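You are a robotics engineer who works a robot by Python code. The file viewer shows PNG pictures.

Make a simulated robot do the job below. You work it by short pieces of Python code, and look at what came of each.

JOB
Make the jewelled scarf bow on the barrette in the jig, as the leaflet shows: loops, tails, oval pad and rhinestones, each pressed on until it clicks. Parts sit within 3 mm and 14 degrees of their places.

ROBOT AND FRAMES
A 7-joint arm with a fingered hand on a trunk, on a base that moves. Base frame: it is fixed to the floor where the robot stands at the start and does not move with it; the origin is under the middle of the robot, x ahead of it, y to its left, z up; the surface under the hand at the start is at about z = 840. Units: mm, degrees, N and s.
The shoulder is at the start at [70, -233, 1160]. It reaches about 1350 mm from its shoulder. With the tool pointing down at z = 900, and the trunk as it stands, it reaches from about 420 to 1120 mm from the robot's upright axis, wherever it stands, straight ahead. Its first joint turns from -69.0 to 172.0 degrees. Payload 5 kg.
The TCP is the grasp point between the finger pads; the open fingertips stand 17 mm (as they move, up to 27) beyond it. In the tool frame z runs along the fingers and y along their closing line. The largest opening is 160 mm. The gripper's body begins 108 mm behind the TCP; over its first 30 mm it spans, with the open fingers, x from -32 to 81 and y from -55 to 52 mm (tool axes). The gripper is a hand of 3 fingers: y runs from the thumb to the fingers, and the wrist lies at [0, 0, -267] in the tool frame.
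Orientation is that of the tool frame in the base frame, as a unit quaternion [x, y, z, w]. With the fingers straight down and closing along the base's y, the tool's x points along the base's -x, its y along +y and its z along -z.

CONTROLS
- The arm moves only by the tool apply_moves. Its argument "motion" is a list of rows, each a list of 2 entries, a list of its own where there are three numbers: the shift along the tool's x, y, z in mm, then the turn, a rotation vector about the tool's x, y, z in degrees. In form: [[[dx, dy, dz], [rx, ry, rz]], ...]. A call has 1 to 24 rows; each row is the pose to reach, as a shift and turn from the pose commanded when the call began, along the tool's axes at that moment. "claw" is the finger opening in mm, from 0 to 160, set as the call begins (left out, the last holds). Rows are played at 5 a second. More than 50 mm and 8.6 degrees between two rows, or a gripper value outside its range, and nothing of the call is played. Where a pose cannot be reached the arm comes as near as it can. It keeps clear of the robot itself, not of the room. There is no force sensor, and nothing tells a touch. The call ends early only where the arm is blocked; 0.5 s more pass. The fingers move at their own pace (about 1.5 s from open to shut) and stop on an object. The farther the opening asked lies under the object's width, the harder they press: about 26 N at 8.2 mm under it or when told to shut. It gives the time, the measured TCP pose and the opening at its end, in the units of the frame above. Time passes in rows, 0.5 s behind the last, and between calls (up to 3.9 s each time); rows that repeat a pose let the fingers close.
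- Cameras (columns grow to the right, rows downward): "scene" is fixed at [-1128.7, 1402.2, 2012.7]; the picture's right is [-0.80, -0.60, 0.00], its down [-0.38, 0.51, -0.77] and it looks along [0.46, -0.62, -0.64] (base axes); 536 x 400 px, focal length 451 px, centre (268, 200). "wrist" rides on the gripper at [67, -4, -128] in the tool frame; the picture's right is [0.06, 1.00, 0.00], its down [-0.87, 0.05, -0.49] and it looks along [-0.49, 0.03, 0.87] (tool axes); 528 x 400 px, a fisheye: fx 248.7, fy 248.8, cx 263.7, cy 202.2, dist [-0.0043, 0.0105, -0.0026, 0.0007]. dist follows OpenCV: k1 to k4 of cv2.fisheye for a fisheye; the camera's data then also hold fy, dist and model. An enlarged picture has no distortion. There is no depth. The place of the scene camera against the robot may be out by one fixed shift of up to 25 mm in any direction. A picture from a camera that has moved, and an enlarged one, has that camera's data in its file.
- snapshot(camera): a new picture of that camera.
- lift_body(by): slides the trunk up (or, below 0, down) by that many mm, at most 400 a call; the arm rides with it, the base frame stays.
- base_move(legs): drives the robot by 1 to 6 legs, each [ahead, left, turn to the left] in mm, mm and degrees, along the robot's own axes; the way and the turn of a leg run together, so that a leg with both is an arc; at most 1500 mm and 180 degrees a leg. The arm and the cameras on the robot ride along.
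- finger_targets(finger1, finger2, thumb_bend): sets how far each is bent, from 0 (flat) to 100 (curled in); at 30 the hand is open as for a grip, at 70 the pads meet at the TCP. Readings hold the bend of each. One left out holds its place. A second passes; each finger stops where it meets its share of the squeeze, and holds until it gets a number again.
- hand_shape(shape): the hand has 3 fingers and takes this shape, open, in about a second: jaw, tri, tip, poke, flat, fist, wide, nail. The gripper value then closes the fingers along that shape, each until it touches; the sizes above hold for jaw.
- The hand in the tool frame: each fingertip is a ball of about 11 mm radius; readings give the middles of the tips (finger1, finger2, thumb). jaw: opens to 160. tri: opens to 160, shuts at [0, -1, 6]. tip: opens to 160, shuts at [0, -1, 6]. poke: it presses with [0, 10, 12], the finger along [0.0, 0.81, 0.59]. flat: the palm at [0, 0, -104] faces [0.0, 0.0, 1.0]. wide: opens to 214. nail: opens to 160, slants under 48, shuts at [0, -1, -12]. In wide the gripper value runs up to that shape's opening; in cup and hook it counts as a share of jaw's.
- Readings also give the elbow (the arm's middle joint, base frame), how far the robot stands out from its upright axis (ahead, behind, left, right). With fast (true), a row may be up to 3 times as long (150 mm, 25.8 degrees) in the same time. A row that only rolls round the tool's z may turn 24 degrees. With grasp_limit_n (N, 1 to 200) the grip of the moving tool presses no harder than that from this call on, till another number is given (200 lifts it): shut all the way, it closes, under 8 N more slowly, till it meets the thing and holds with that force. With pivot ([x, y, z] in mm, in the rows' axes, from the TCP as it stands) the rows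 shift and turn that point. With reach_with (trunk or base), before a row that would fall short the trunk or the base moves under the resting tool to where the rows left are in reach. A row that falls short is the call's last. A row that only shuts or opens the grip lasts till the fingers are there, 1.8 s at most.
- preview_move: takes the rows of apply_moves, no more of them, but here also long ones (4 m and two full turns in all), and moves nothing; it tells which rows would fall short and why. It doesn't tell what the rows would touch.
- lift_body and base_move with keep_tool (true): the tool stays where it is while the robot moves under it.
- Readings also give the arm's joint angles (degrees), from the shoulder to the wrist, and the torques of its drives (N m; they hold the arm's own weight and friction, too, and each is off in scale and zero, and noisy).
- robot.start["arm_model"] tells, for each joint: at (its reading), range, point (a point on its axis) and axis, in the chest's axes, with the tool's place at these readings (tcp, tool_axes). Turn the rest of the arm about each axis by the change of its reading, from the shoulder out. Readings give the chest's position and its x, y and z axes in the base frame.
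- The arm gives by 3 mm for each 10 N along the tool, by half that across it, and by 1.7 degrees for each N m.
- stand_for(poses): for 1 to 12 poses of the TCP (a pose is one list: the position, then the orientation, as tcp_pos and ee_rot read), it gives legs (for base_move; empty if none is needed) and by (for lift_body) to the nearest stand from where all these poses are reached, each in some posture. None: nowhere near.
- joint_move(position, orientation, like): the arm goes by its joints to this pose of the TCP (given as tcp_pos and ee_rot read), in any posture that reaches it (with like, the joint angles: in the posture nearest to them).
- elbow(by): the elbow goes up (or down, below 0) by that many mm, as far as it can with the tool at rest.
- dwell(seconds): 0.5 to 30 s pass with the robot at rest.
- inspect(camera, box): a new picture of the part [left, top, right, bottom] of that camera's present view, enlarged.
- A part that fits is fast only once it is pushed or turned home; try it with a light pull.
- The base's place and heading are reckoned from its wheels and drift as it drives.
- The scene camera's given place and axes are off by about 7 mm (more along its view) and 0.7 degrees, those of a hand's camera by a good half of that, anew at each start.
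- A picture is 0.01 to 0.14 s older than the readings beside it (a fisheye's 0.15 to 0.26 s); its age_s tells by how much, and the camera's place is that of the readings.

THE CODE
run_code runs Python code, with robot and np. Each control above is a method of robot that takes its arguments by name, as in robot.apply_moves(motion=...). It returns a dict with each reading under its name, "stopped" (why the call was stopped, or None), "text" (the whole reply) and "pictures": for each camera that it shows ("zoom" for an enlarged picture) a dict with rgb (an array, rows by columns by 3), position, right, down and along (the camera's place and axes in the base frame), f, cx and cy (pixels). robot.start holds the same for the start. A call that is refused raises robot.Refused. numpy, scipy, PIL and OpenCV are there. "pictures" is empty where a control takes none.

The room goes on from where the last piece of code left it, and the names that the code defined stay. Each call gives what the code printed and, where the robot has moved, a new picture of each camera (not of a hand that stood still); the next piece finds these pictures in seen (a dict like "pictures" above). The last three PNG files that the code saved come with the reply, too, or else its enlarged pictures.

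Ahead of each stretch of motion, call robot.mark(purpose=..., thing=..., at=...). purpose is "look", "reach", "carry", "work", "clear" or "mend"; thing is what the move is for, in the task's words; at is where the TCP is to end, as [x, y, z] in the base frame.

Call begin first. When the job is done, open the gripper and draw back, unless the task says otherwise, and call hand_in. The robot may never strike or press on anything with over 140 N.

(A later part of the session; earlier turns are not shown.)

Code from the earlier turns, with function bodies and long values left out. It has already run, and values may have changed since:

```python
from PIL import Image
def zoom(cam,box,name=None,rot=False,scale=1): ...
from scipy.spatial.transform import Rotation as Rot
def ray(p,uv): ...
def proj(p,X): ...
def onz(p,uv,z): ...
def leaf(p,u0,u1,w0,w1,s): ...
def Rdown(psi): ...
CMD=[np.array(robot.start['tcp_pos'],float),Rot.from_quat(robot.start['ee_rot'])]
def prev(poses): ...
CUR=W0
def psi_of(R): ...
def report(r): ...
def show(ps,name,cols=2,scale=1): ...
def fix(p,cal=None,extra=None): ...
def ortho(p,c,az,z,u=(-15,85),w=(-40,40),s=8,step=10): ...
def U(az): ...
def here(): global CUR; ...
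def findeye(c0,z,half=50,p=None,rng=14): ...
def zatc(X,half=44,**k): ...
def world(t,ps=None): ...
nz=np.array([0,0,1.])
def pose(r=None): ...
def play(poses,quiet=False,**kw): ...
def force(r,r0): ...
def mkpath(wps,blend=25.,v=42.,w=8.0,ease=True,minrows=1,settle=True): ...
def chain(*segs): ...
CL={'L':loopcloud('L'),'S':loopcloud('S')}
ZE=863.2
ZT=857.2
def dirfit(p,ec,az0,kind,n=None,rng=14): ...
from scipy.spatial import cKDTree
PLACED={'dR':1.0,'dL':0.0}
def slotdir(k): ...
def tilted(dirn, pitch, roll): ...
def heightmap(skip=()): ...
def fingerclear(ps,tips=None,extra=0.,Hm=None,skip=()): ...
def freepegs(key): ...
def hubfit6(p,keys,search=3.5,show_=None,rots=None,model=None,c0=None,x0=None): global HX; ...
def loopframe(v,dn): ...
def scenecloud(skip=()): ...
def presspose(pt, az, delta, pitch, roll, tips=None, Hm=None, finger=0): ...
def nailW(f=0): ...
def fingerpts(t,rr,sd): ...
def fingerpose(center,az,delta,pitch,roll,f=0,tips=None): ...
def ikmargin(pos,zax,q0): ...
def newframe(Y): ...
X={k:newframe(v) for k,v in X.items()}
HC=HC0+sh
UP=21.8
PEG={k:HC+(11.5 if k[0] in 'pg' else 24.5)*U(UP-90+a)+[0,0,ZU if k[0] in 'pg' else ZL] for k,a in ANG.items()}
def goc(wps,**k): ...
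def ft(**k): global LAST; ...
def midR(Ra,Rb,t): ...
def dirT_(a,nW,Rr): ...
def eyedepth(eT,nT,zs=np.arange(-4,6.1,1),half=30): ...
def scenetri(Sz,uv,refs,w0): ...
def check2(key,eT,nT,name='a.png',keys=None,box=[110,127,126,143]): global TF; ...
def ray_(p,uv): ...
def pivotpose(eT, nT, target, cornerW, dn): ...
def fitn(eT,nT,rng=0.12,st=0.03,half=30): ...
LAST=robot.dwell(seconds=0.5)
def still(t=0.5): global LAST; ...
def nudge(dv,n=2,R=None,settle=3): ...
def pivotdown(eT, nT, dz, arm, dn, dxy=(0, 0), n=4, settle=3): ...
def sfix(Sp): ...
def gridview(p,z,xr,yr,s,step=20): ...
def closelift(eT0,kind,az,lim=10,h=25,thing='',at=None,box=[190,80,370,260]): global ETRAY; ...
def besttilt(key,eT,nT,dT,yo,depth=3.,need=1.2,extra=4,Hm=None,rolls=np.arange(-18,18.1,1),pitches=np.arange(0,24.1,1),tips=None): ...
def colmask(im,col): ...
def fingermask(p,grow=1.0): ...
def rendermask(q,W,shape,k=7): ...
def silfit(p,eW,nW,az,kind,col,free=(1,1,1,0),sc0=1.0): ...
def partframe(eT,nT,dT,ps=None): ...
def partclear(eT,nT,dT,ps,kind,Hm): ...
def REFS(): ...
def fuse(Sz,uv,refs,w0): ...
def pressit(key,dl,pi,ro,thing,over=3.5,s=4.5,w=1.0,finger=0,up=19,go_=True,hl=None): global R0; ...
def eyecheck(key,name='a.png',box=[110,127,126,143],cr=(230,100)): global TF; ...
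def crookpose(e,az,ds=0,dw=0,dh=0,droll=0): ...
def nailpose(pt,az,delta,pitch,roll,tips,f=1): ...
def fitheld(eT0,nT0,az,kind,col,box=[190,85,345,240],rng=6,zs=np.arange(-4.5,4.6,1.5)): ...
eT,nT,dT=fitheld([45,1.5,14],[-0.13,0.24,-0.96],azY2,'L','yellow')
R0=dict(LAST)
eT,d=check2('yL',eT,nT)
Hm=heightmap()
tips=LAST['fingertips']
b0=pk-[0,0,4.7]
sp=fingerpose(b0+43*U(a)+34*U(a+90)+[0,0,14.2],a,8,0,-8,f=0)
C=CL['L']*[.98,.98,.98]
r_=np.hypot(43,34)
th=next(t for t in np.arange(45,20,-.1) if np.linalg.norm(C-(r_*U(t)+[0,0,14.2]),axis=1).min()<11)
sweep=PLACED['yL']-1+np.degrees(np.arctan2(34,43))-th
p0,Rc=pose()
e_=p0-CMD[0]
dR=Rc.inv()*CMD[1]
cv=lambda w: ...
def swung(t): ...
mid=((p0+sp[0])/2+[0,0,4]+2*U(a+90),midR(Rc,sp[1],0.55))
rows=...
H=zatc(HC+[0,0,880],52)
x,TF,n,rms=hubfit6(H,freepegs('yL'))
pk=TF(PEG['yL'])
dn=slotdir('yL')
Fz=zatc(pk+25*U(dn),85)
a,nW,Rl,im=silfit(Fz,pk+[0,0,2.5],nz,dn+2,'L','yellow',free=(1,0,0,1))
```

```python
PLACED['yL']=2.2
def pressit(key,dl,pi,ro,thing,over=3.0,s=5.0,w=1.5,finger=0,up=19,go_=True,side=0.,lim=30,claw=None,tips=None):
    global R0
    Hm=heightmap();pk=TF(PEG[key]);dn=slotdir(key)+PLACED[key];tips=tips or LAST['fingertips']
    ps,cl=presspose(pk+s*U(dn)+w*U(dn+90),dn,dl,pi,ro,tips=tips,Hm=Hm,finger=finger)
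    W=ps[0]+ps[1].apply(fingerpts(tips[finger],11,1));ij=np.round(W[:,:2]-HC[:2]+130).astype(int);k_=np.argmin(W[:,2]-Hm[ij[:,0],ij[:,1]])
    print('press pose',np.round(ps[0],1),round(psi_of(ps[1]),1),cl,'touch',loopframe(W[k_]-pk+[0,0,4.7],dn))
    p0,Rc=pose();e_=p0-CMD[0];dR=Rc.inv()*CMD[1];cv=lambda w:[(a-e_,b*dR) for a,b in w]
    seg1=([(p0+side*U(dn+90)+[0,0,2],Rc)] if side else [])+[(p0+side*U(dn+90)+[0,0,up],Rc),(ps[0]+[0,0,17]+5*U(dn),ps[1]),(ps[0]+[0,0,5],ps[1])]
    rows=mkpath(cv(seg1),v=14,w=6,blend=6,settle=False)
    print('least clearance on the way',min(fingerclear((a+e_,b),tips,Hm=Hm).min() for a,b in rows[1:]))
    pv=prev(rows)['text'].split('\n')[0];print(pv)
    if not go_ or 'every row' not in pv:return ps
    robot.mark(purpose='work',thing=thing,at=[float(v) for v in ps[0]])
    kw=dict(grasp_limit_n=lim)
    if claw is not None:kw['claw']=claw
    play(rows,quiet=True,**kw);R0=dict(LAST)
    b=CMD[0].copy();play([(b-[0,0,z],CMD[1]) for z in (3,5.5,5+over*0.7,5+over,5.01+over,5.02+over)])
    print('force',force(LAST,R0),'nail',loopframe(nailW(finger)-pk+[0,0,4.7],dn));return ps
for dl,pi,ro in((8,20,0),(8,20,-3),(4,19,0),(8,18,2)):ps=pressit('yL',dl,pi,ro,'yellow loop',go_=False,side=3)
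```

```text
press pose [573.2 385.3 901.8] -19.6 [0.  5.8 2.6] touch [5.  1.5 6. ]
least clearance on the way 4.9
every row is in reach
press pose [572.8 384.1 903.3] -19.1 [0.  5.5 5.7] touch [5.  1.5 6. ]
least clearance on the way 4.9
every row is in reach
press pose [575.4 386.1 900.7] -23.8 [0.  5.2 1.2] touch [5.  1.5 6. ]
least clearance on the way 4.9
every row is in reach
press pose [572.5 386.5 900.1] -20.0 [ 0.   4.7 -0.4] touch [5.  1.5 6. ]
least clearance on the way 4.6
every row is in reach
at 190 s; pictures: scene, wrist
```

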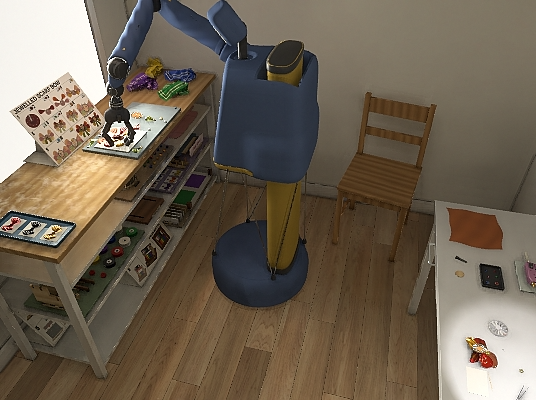

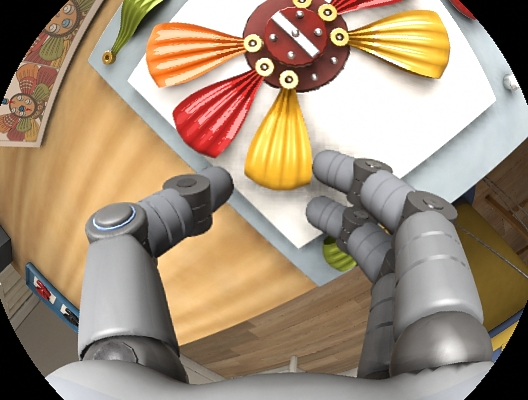

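```python
ps=pressit('yL',8,19,-3,'yellow loop',side=3,over=3.2)
eyecheck('yL')
```

```text
press pose [572.4 384.3 902.9] -19.1 [0.  5.  5.3] touch [5.  1.5 6. ]
least clearance on the way 4.9
every row is in reach
t 193.7 tcp [573.3 384.4 898.8] psi -19.4 err [-0.2  2.   0.1] rot err [ 0.12  0.1  -0.03] w 44.2 stop None
  tips [[15.1, 31.8, 6.1], [-14.9, 33.2, 5.8], [-0.3, -33.3, 5.3]] bend [59.0, 59.0, 59.0]
  q [113.9, 15.0, -112.4, 103.2, -51.4, 28.5, -43.8] tq [47.6, 3.54, 16.3, -4.65, 0.4, 0.36, -0.02]
force [ 0.5 -0.5  1.3] nail [ 4.61 -0.2   4.46]
hub [ 0.67 -0.09  2.22  0.72  0.34 -0.37] 0.56 ball [ 7.9   0.71 17.39]
at 194 s; pictures: scene, wrist, a.png
```

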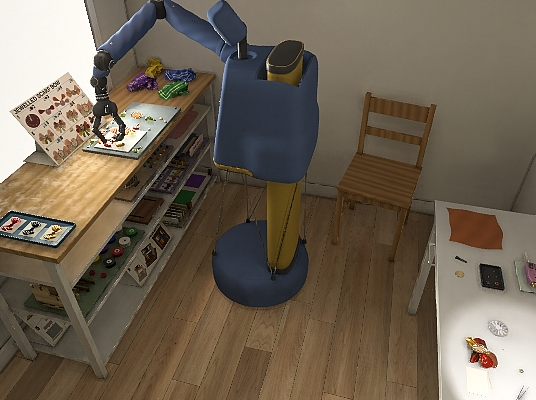

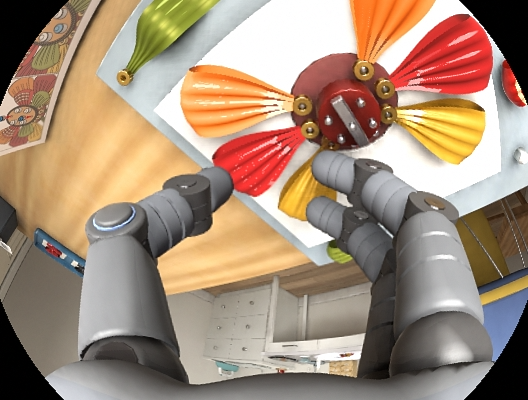

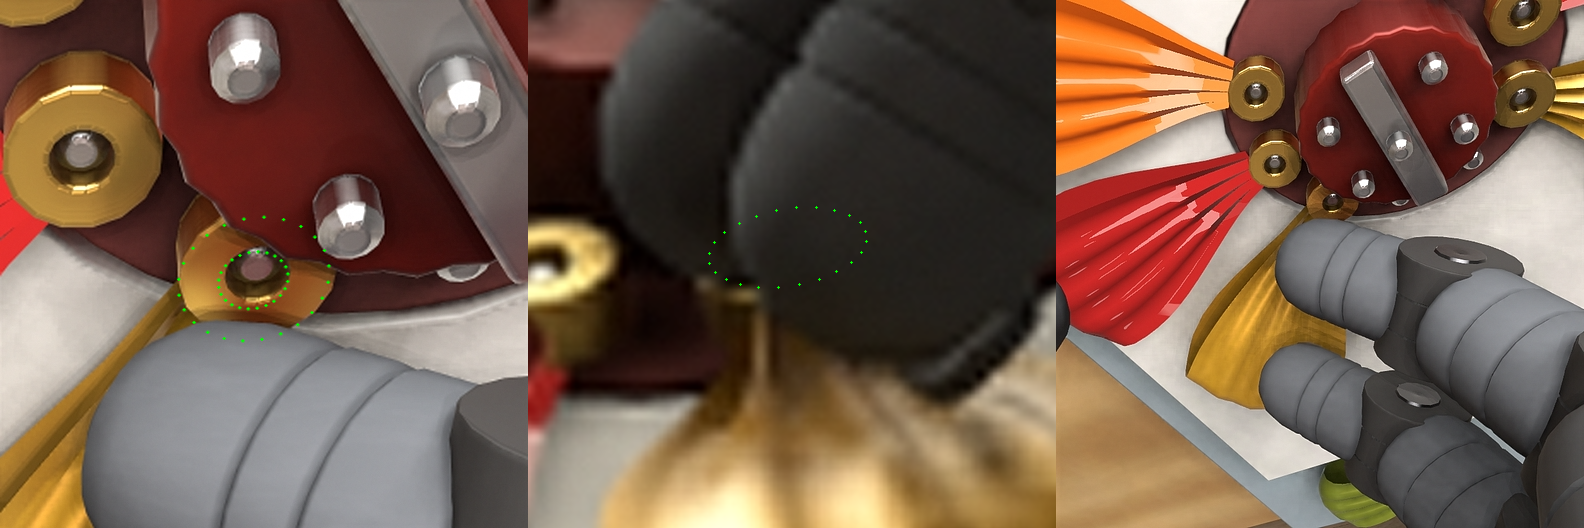

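```python
r=nudge([0,0,-2.4],n=2,settle=1)
print(force(LAST,R0))
eyecheck('yL')
e_,s_,p=findeye(X['eT1'],ZE,rng=8);print(e_,s_)
Fz=zatc(e_+35*U(-68),70);Image.fromarray(Fz['rgb']).save('b.png')
```

```text
t 194.7 tcp [574.1 383.3 899.3] psi -19.6 err [0.6 0.9 3. ] rot err [-0.2   0.17  0.13] w 43.1 stop None
  tips [[14.5, 31.5, 5.8], [-14.9, 33.2, 5.8], [-0.3, -33.3, 5.3]] bend [60.0, 59.0, 59.0]
  q [113.9, 14.9, -112.5, 103.1, -51.5, 28.6, -43.8] tq [44.98, 0.63, 14.67, -4.15, 0.17, 0.07, 0.09]
[ 0.4 -1.7  6.4]
hub [ 0.43 -0.22  1.15  0.02 -0.09  0.04] 0.31 ball [ 7.66  0.74 18.18]
[661.02868961 462.63820793 863.2       ] 11.019027393674651
at 195 s; pictures: scene, wrist, a.png, b.png
```

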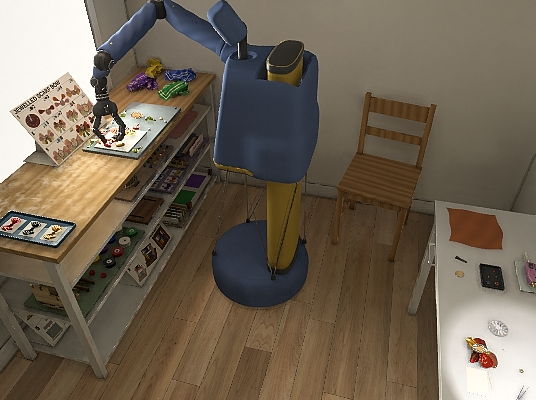

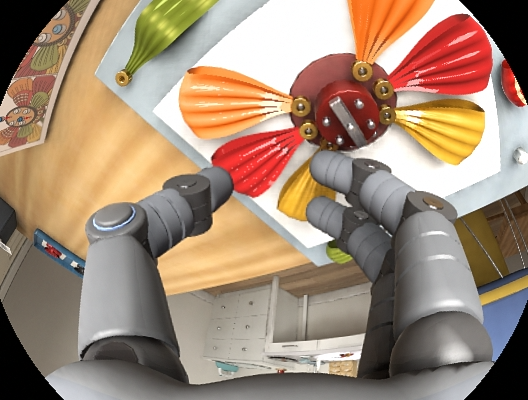

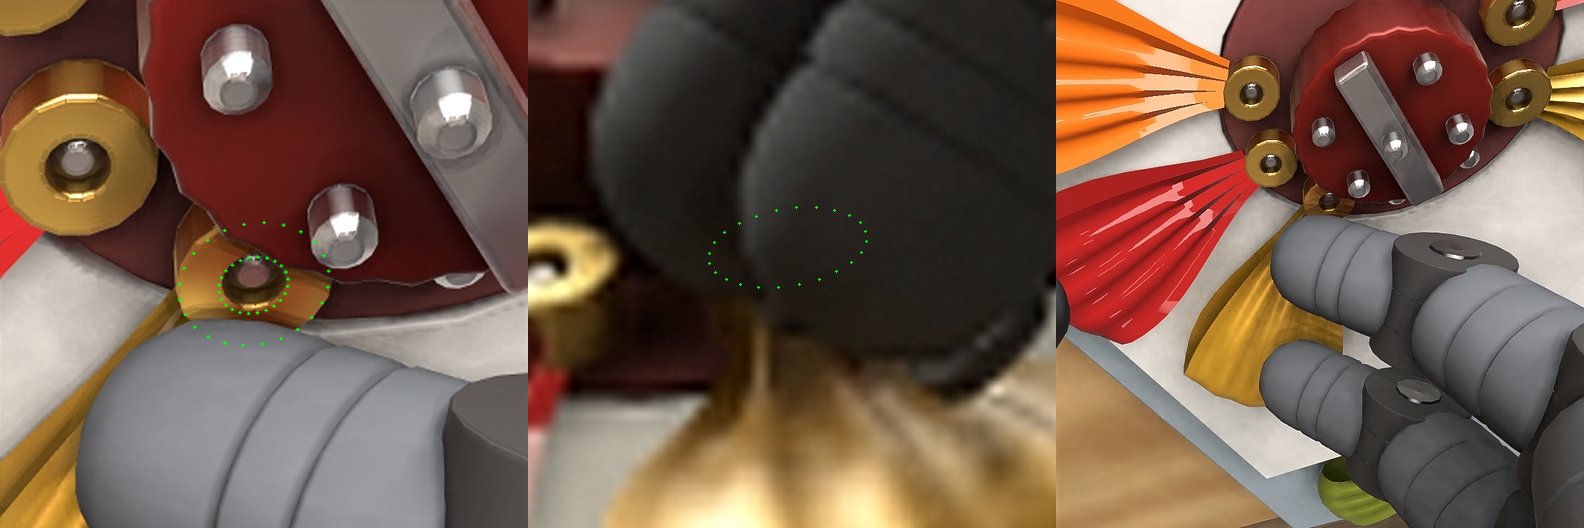

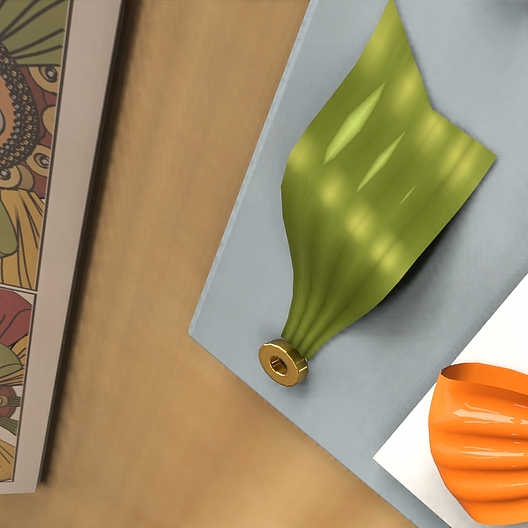

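```python
def szoom(Xw,half=8):
    u,v=proj(sfix(seen['scene']),Xw)[0];return zoom('scene',[int(round(u))-half,int(round(v))-half,int(round(u))+half,int(round(v))+half])
X['eT1']=e_.copy()
S1=szoom(e_+40*U(-68));S2=szoom(X['eT2']+40*U(131))
show([S1['rgb'][60:340,120:420],S2['rgb'][60:340,120:420]],'a.png',scale=2.6)
FT1=Fz
im=ortho(Fz,e_,-68,ZT+2,u=(-15,95),w=(-45,45),s=7);Image.fromarray(im).save('b.png')
print(fix(Fz)['position'])
```

```text
[666.32915912 345.5899308  997.88460853]
at 195 s; pictures: a.png, b.png
```

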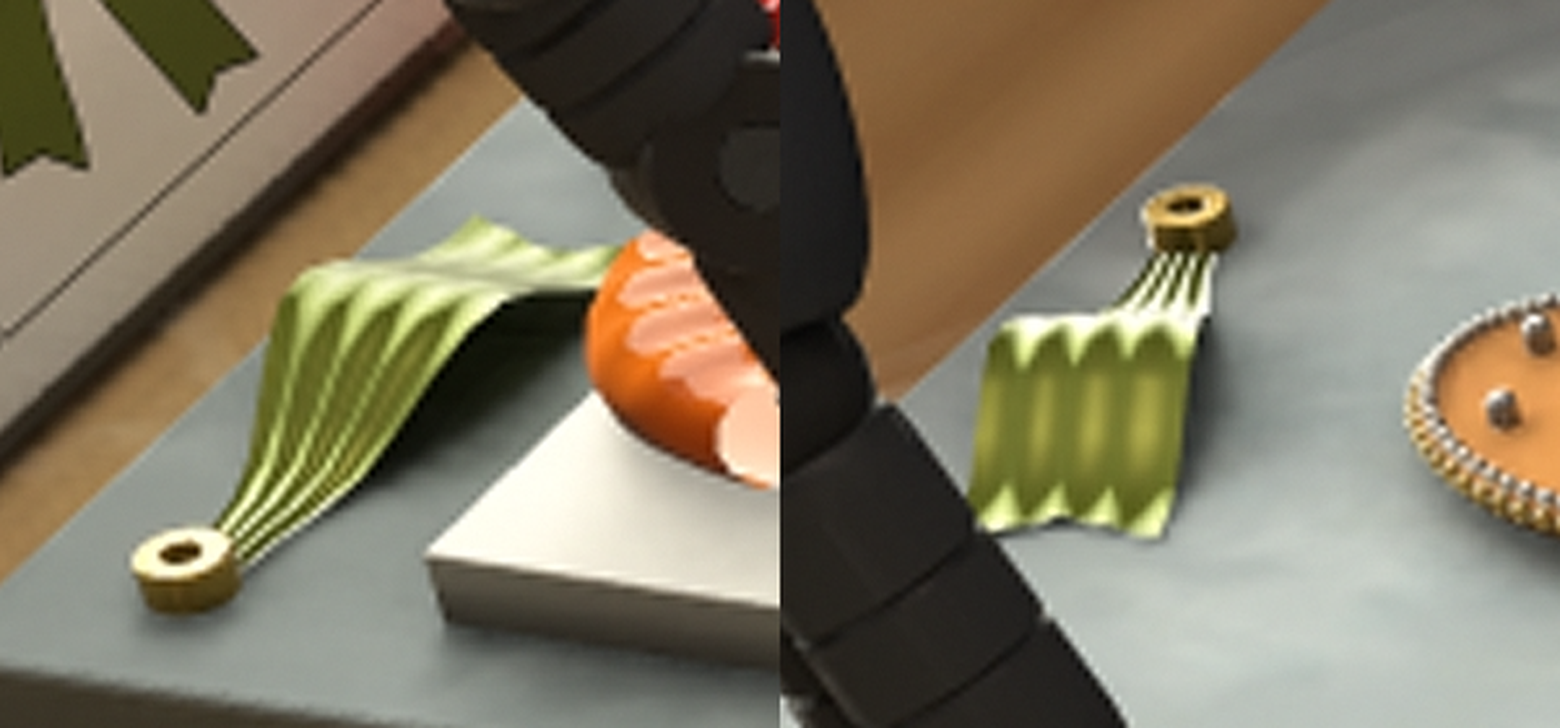

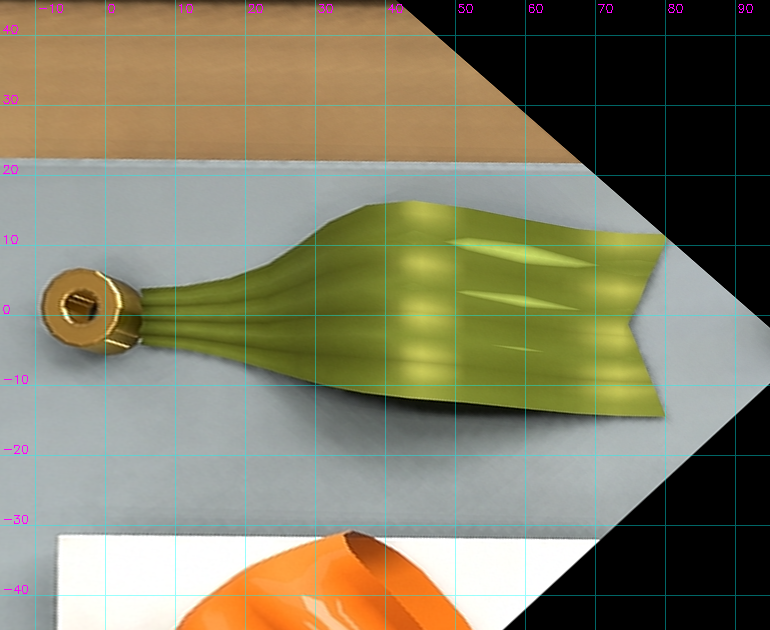

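```python
q=fix(CUR);pp,R_=pose()
def toolray(uv,x):
    o=R_.inv().apply(q['position']-pp);d_=R_.inv().apply(ray(q,uv));t=(x-o[0])/d_[0];return o+t*d_
for nm,uv,xs in(('thumb DIP',(185,183),(10,12,14)),('thumb PIP',(113,216),(11,13,15)),('f1 DIP',(372,166),(25,27)),('f1 PIP',(433,204),(26,28))):
    print(nm,[np.round(toolray(uv,x_),1).tolist() for x_ in xs])
print(LAST['fingertips'])
S=szoom(pp+[0,0,45],18);Image.fromarray(S['rgb']).resize((1072,800),Image.LANCZOS).save('a.png')
print('leaf' in globals() and leaf)
S3=zoom('scene',[5,60,115,170]);Image.fromarray(S3['rgb']).resize((1072,800),Image.LANCZOS).save('b.png')
Image.fromarray(zoom('wrist',[0,0,200,200])['rgb']).resize((900,900),Image.LANCZOS).save('c.png')
```

```text
thumb DIP [[10.0, -45.7, -13.0], [12.0, -44.2, -17.1], [14.0, -42.8, -21.2]]
thumb PIP [[11.0, -68.3, -49.0], [13.0, -66.0, -51.8], [15.0, -63.7, -54.6]]
f1 DIP [[25.0, 50.1, -11.4], [27.0, 47.3, -17.1]]
f1 PIP [[26.0, 63.0, -51.1], [28.0, 59.4, -54.9]]
[[14.5, 31.5, 5.8], [-14.9, 33.2, 5.8], [-0.3, -33.3, 5.3]]
<function leaf at 0x7f8e40d4ed40>
at 195 s; pictures: a.png, b.png, c.png
```

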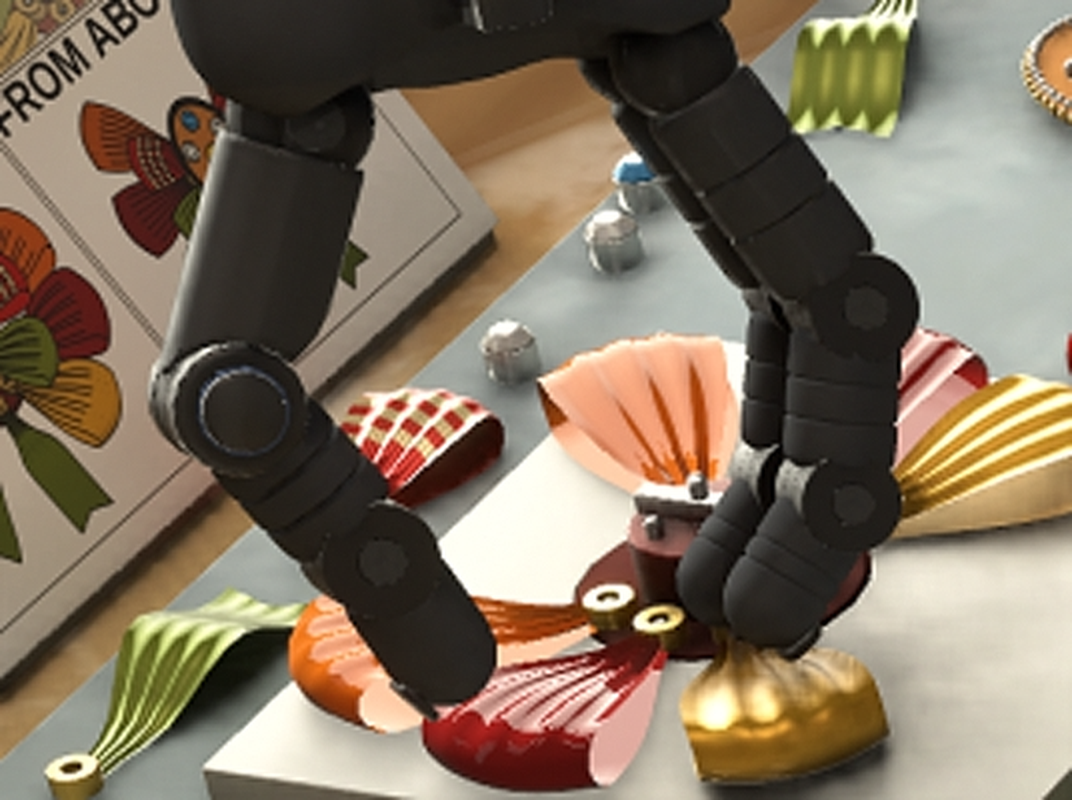

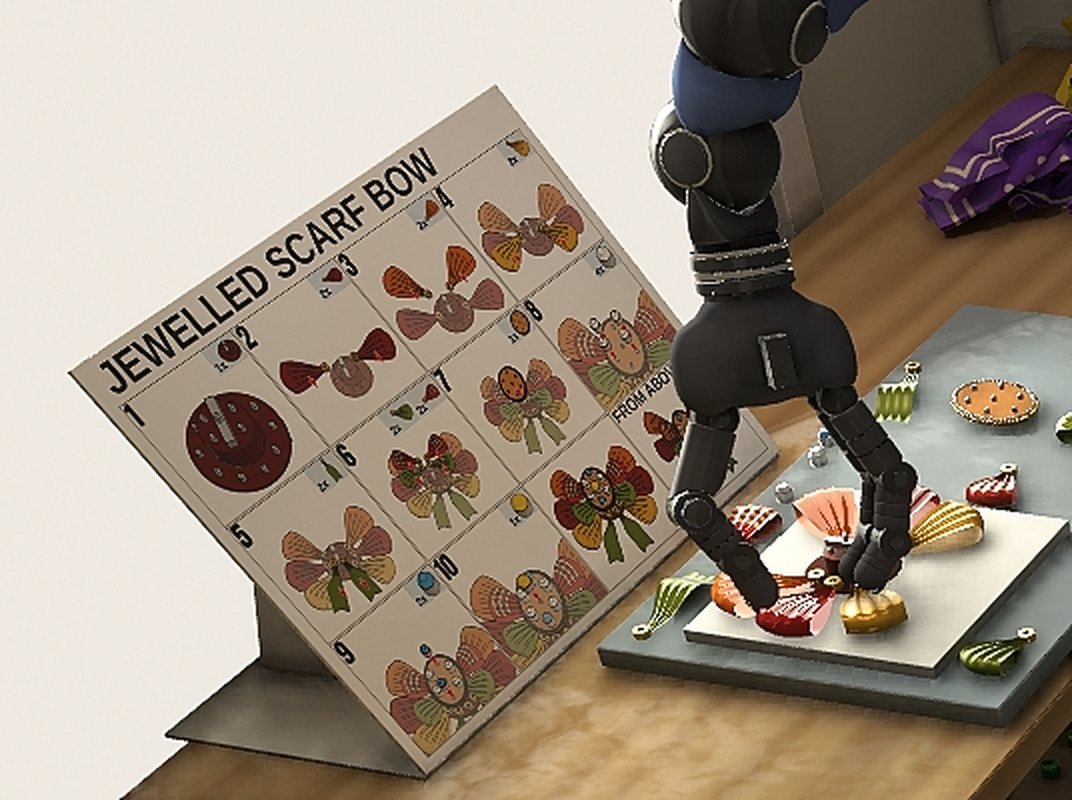

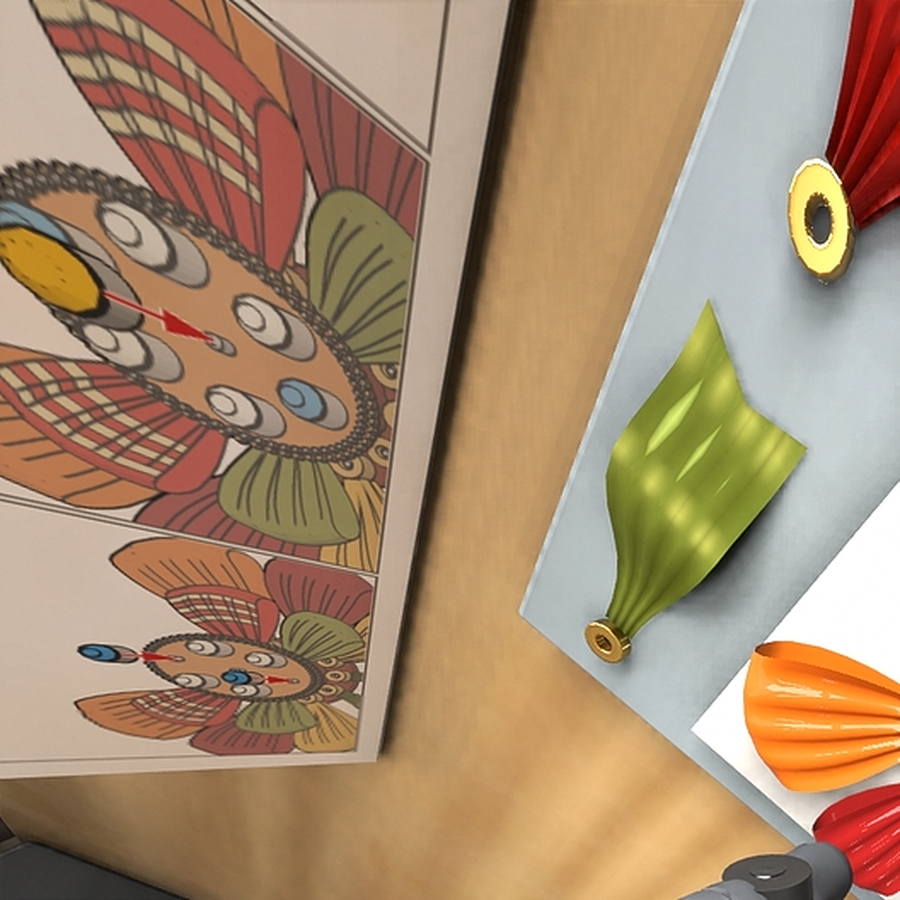

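```python
Wz=zoom('wrist',[0,0,200,200]);qw=fix(Wz);qs=sfix(S3);k=528/900
def tri2(qa,ua,qb,ub):
    d1=ray(qa,ua);d1/=np.linalg.norm(d1);d2=ray(qb,ub);d2/=np.linalg.norm(d2);A1=np.eye(3)-np.outer(d1,d1);A2=np.eye(3)-np.outer(d2,d2)
    w=np.linalg.solve(A1+A2,A1@qa['position']+A2@qb['position']);return w,np.linalg.norm(np.cross(w-qa['position'],d1))
def hubf(w):w=np.array(w);return np.round([(w-HC)[:2]@U(UP-90)[:2],(w-HC)[:2]@U(UP)[:2],w[2]],1)
BL,m=tri2(qw,np.array([377,760])*k,qs,np.array([427,771])/2);print('BL',hubf(BL),m)
B2=onz(qw,np.array([510,0])*k,BL[2]);print('B2',hubf(B2));BR=onz(qs,np.array([779,452])/2,BL[2]);print('BR',hubf(BR))
ed=(BR-BL)/np.linalg.norm(BR-BL)
for nm,uv,o in(('TL',(68,372),BL),('TR',(495,86),BR)):
    d_=ray(qs,np.array(uv)/2);t=(o-qs['position'])@ed/(d_@ed);w=qs['position']+t*d_;print(nm,hubf(w),np.degrees(np.arctan2(np.linalg.norm((w-o)[:2]),(w-o)[2])))
    if nm=='TL':TLc=w
nL=np.cross(ed,TLc-BL);nL/=np.linalg.norm(nL);nL*=np.sign(nL[2]);print(nL,hubf(X['eT1']),hubf(X['eP2']),hubf(onz(qw,np.array([520,612])*k,ZT)))
```

```text
BL [-253.8  158.4  845.3] 1.0440663595970971
B2 [-17.7 157.9 845.3]
BR [160.4 158.  845.3]
TL [-253.7  311.2 1099. ] 31.047535997435777
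TR [ 160.6  307.1 1102.6] 30.089674632974212
[-0.79583889 -0.31724339  0.51574905] [-95.3 102.5 863.2] [  7.9 104.1 863.1] [-113.3  125.3  857.2]
at 195 s; pictures: 955_zoom.png
```

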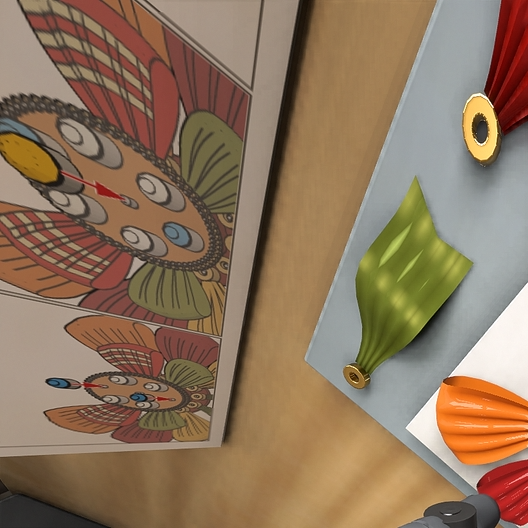

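```python
p0,Rc=pose()
robot.mark(purpose='reach',thing='green tail',at=[float(v) for v in X['eT1']+45*U(-69)+[0,0,14]])
r=goc([(p0+[0,0,22],Rc),(np.array([596,388,945.]),Rdown(322))],v=25,blend=12)
r=robot.hand_shape(shape='tip');LAST=r;report(r);here()
print(r['text'][:1500])
Image.fromarray(CUR['rgb']).resize((1056,800),Image.LANCZOS).save('w.png')
S=szoom(pose()[0]+[0,0,40],30);Image.fromarray(S['rgb']).resize((1072,800),Image.LANCZOS).save('b.png')
eyecheck('yL')
```

```text
t 196.4 tcp [596.8 388.4 943. ] psi -37.9 err [0.6 2.1 1.2] rot err [ 0.26  0.11 -0.17] w 43.9 stop None
  tips [[14.8, 33.3, 5.9], [-14.9, 33.2, 5.8], [-0.3, -33.3, 5.3]] bend [59.0, 59.0, 59.0]
  q [121.4, 5.4, -113.5, 99.8, -64.3, 26.9, -26.3] tq [46.75, 6.83, 14.25, -8.3, -0.19, -0.07, 0.3]
t 197.3 tcp [596.4 388.4 942.9] psi -37.9 err [0.2 2.1 1.1] rot err [ 0.12  0.04 -0.17] w 159.5 stop None
  tips [[15.1, 90.0, 6.6], [-15.5, 89.4, 7.1], [0.5, -89.9, 5.9]] bend [30.0, 31.0, 32.0]
  q [121.4, 5.4, -113.6, 99.8, -64.4, 27.0, -26.3] tq [46.26, 5.79, 14.75, -8.45, -0.19, 0.1, 0.05]
time: 197.3
tcp_pos: [596.4, 388.4, 942.9]
ee_rot: [0.946, -0.325, -0.001, -0.003]
gripper_width: 159.5
shape: tip
bend: [30.0, 31.0, 32.0]
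fingertips: [[15.1, 90.0, 6.6], [-15.5, 89.4, 7.1], [0.5, -89.9, 5.9]]
joint angles: [121.4, 5.4, -113.6, 99.8, -64.4, 27.0, -26.3]
joint torques: [46.26, 5.79, 14.75, -8.45, -0.19, 0.1, 0.05]
elbow: [607.4, -29.4, 1441.3]
trunk travel left (down, up): [-549.0, 391.0]
robot x, y, heading: [-4.1, 0.6, 21.4]
stands out: [794.0, 280.0, 280.0, 335.0]
chest position: [5.7, 0.0, 1159.6]
chest axes: [[0.9304, 0.3665, -0.0047], [-0.3665, 0.9304, 0.0014], [0.0049, 0.0004, 1.0]]
hub [ 1.1  -0.69  0.73  0.02 -0.14  0.23] 0.2 ball [ 4.16 48.16 67.87]
at 197 s; pictures: scene, wrist, w.png, b.png, a.png
```

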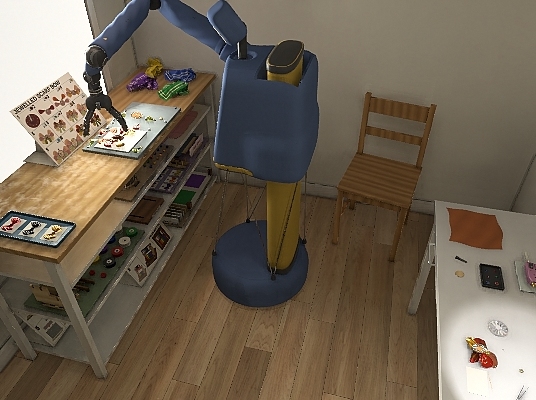

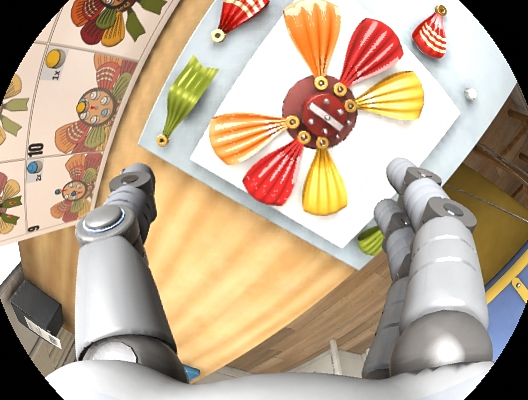

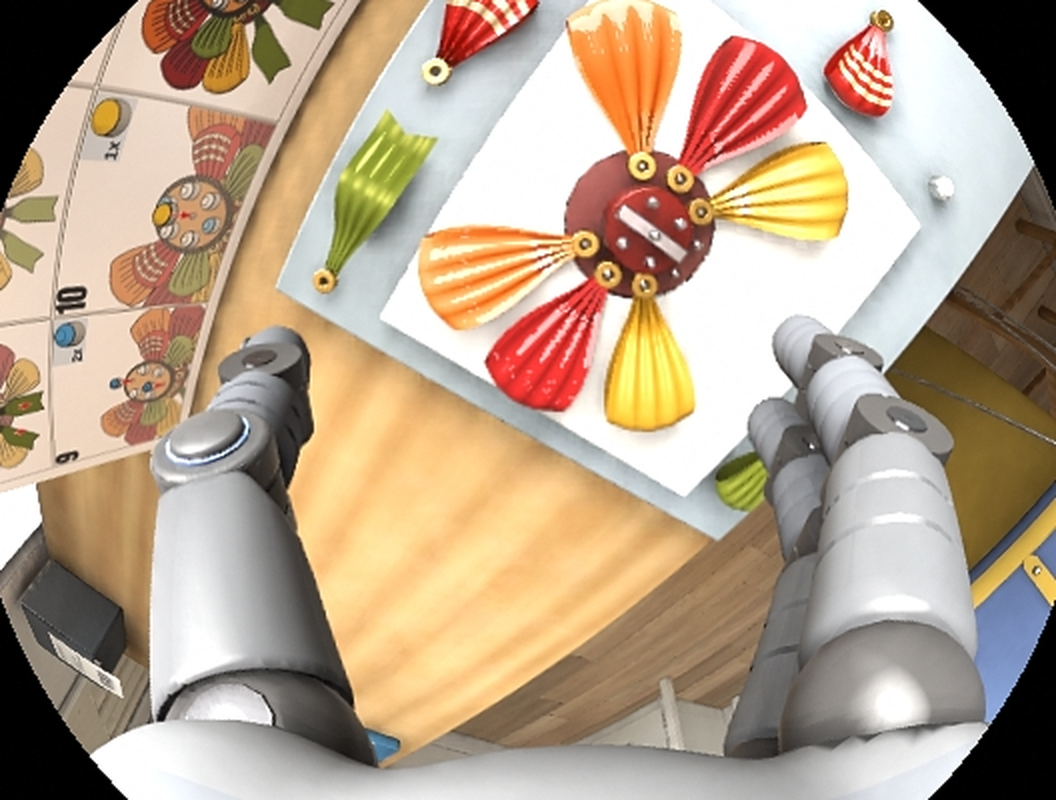

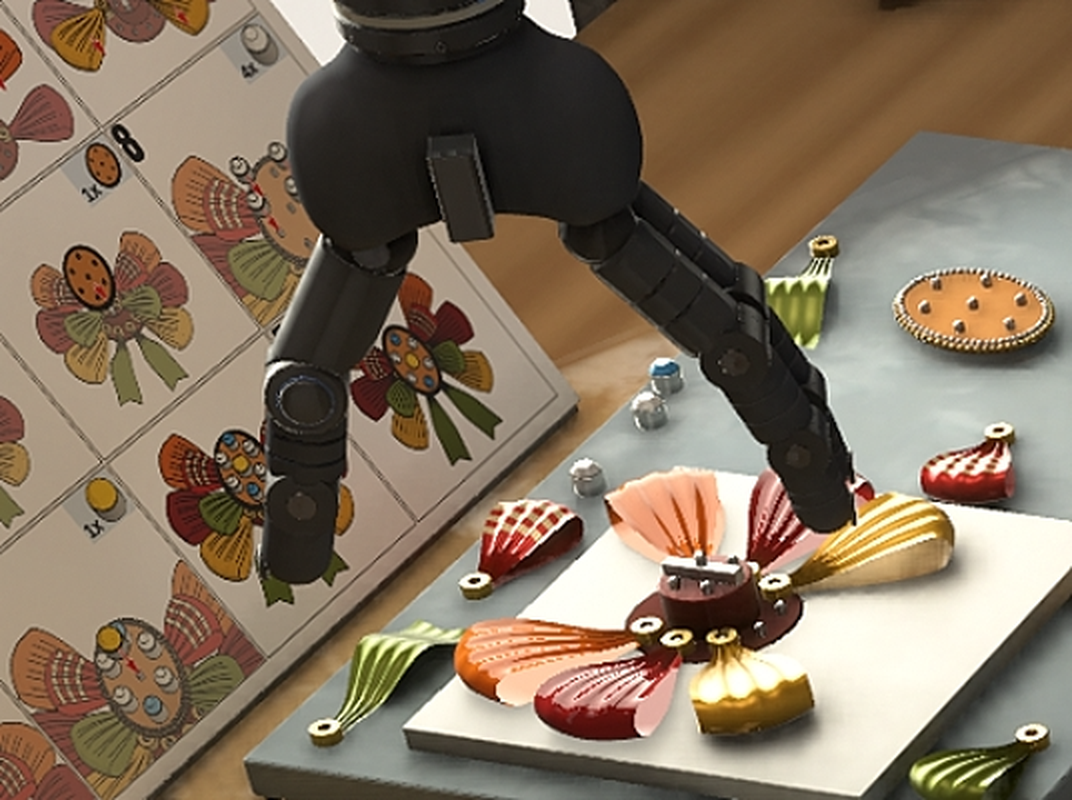

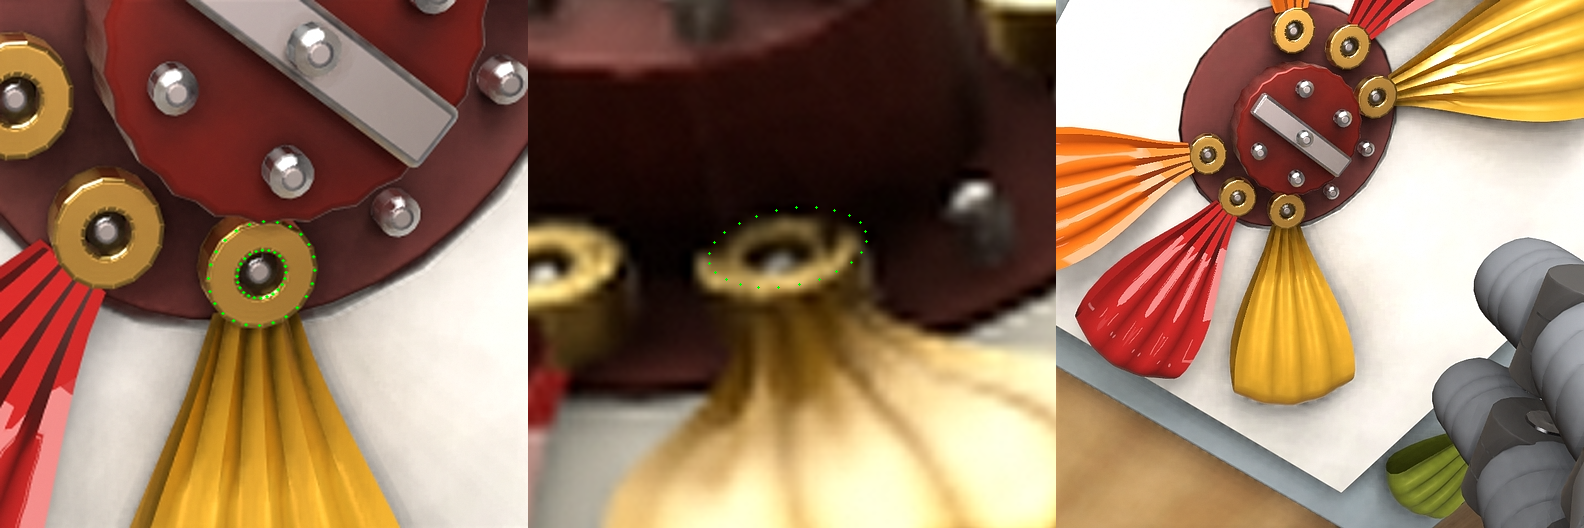

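```python
V2=dict(CUR)
eT1,s_,p=findeye(X['eT1'],ZE,rng=6);Fz=zatc(eT1+38*U(-69),60);azT,im=dirfit(Fz,eT1,-69,'T',rng=6);print(eT1,s_,azT)
Image.fromarray(ortho(Fz,eT1,azT,ZT+2,u=(-15,95),w=(-45,45),s=7)).save('c.png');print(loopframe(fix(Fz)['position']-eT1+[0,0,6],azT))
def leafclear(ps,op=36):
    pts=[([0,-(op/2+45),-52],14),([0,-(op/2+12),5],12),([15,op/2+41,-52],12),([-15,op/2+41,-52],12),([20,-45,-125],25),([-20,-45,-125],25),([20,45,-125],25),([-20,45,-125],25),([67,-4,-135],18),([0,0,-267],50)]
    return round(min((ps[0]+ps[1].apply(c)-BL)@nL-r for c,r in pts),1)
hvR=Rot.align_vectors([tilted(azT,0,-5)],[nz])[0]*Rdown(azT)
hv=(eT1+45*U(azT)+3*U(azT+90)+[0,0,46],hvR);print(leafclear(hv),leafclear((hv[0]-[0,0,32],hv[1])))
p0,Rc=pose()
wps=[(np.r_[hv[0][:2]+0.3*(p0[:2]-hv[0][:2]),940],midR(Rc,hvR,0.75)),hv]
r=goc(wps,claw=36,lim=5,v=14,blend=14);still()
Image.fromarray(CUR['rgb']).resize((1056,800),Image.LANCZOS).save('w.png')
S=szoom(pose()[0]+[0,0,10],22);Image.fromarray(S['rgb']).resize((1072,800),Image.LANCZOS).save('b.png')
```

```text
[661.52868961 461.93820793 863.2       ] 14.35410549493762 -69.125
[ 98.11 -47.83 210.43]
30.8 14.3
t 199.8 tcp [678.4 421.1 908.2] psi -69.1 err [-1.4  2.1  0. ] rot err [-0.17 -0.26 -0.29] w 38.9 stop None
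  tips [[15.0, 27.6, 4.9], [-15.2, 27.1, 5.4], [0.0, -33.8, 5.2]] bend [62.0, 62.0, 59.0]
  q [114.9, 2.0, -115.8, 82.0, -69.4, 32.9, -10.0] tq [51.72, 6.09, 15.21, -8.17, -0.32, 0.05, 0.0]
at 200 s; pictures: scene, wrist, c.png, w.png, b.png
```

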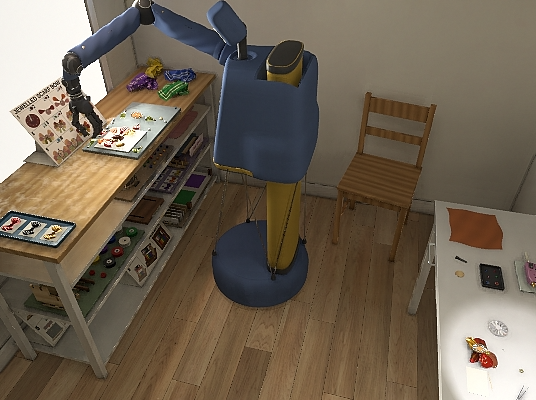

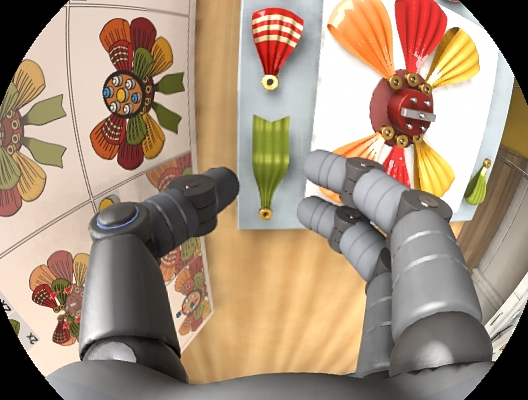

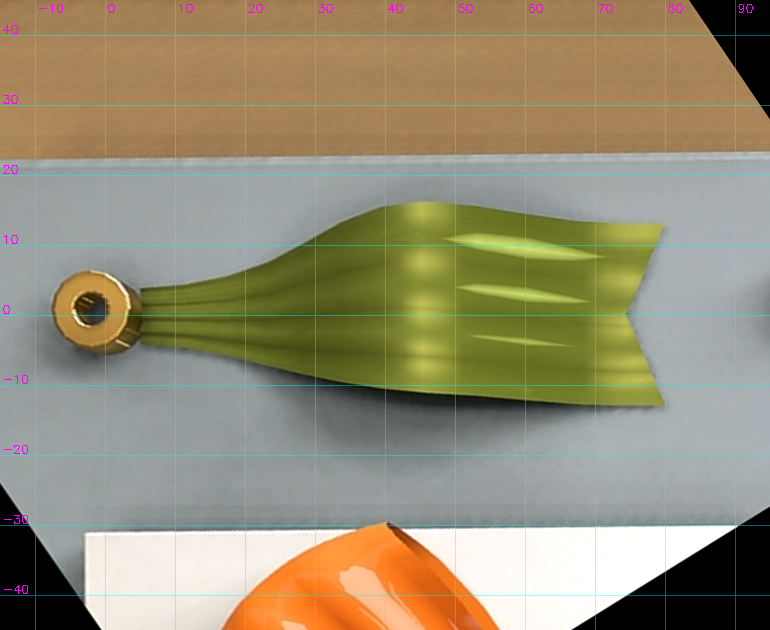

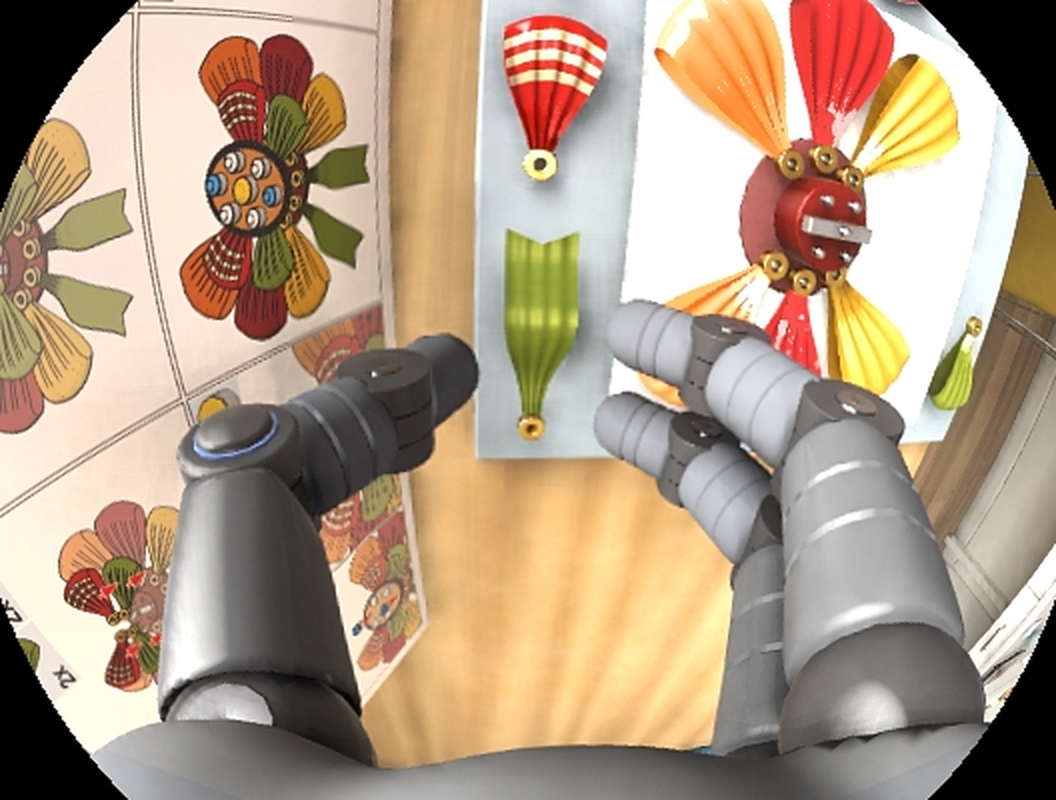

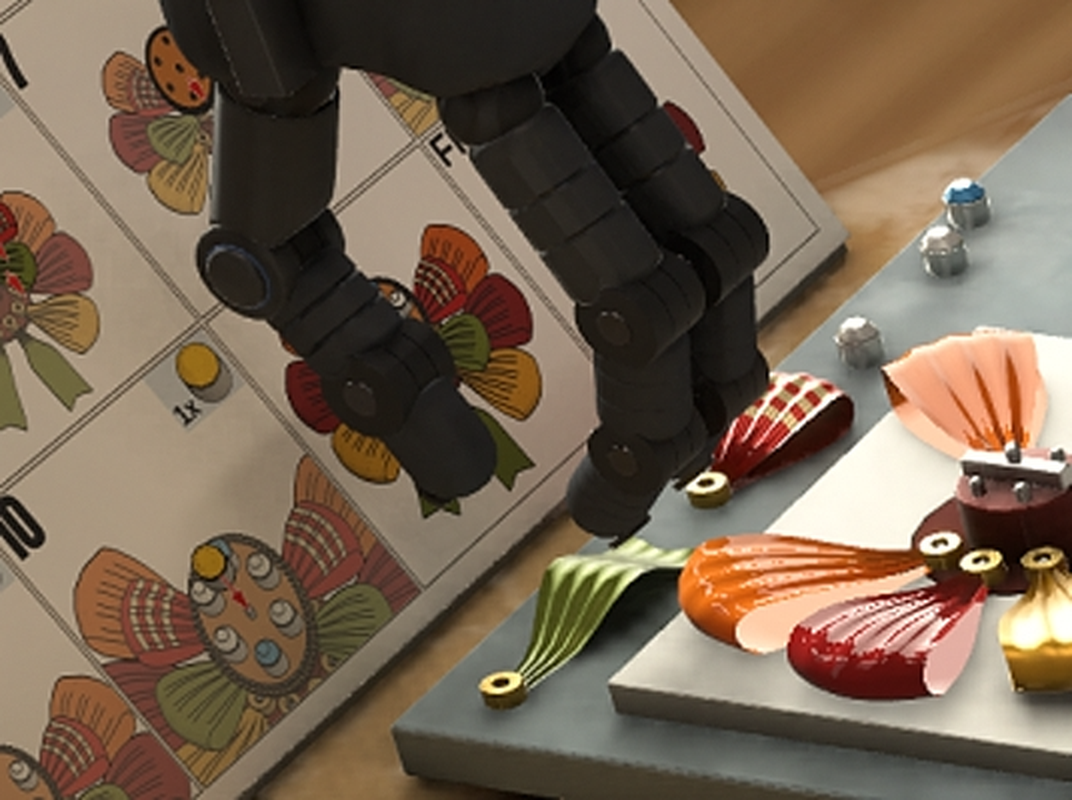

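```python
TS=[5,15,20,25.7,31.7,37,43,47.7,52,56.6,61,66,70,79];TH=[2.5,2.4,2.7,4,7.3,10.3,12.4,12.5,11.5,9.6,6.9,4.3,2.9,2];TW=[3.6,4.9,6.2,7.8,9.7,11.3,12.4,12.9,13,13,13,13,13,13]
def tailcloud2():
    pts=[]
    for s in np.linspace(5,79,112):
        w=np.interp(s,TS,TW);z=np.interp(s,TS,TH)
        for t in np.linspace(-1,1,21):
            if s<=74.5+4.5*abs(t):pts+=[[s,t*w,z+1.2],[s,t*w,z-1.2]]
    a=np.linspace(0,6.28,24);pts+=[[5.5*np.cos(x),5.5*np.sin(x),z] for x in a for z in(0,3,6)]
    return np.array(pts)
CL['T']=tailcloud2()
def toolR(az,delta,pitch,roll,sg):
    # part frame -> tool orientation; sg=+1 fingers on the part's left, camera over the eyelet
    return Rot.align_vectors([tilted(az,pitch,roll)],[nz])[0]*Rdown(az+180+delta if sg>0 else az-delta)
e_,s_,p=findeye(eT1,ZE,rng=5,half=24);Fz=zatc(e_+38*U(azT),50);a,nW,Rl,im=silfit(Fz,e_,nz,azT,'T','green',free=(1,0,0,0));print(e_,s_,a)
Image.fromarray(im).save('a.png')
eT1=e_.copy();azT=a;b0=eT1-[0,0,6];Rl=Rot.from_euler('z',azT,degrees=True);TC=b0+Rl.apply(CL['T']);tr=cKDTree(TC)
H=zatc(HC+[0,0,880],40);x,TF,n,rms=hubfit6(H,freepegs('tL'));print(np.round(x,2),rms);Hm=heightmap()
def others(skip=()):return cKDTree(scenecloud(skip))
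def fdist(ps,tips,tree):return np.round([tree.query(ps[0]+ps[1].apply(fingerpts(t,rr,sd)))[0].min() for t,rr,sd in zip(tips,(11,11,11.7),(1,1,-1))],1)
oth=others()
for ro in(-10,-12,-14):
    R=toolR(azT,9,0,ro,-1);tips=[[15,19,6],[-15,19,6],[0,-25,4.5]]
    nl=np.array([0,19+1.5,18.6]);pos=b0+45.7*U(azT)-14.9*U(azT+90)+[0,0,8]-R.apply(nl)
    print(ro,[loopframe(pos+R.apply(t)-b0,azT).tolist() for t in tips],'ball-tail',np.round([tr.query(pos+R.apply(t))[0]-rr for t,rr in zip(tips,(11,11,11.7))],1),'others',fdist((pos,R),tips,oth),leafclear((pos,R),22))
```

```text
silfit [ 0.2  0.   0.  -0. ] 2.56
[660.77868961 461.43820793 863.2       ] 12.148426842393885 -68.958984375
[ 2.02 -1.38  0.04 -0.01 -0.62  0.3 ] 0.22096659297401663
-10 [[60.75, -13.56, 20.56], [31.12, -8.94, 19.74], [52.82, 31.81, 14.08]] ball-tail [-0.4 -0.9  7.2] others [ 4.7  7.4 50.5] 12.8
-12 [[60.75, -13.13, 20.5], [31.12, -8.54, 19.53], [52.82, 31.99, 12.45]] ball-tail [-0.4 -1.1  7.3] others [ 5.4  8.3 50.7] 9.6
-14 [[60.75, -12.69, 20.43], [31.12, -8.14, 19.3], [52.82, 32.12, 10.81]] ball-tail [-0.5 -1.3  7.4] others [ 6.2  9.1 51. ] 6.4
at 200 s; pictures: a.png
```

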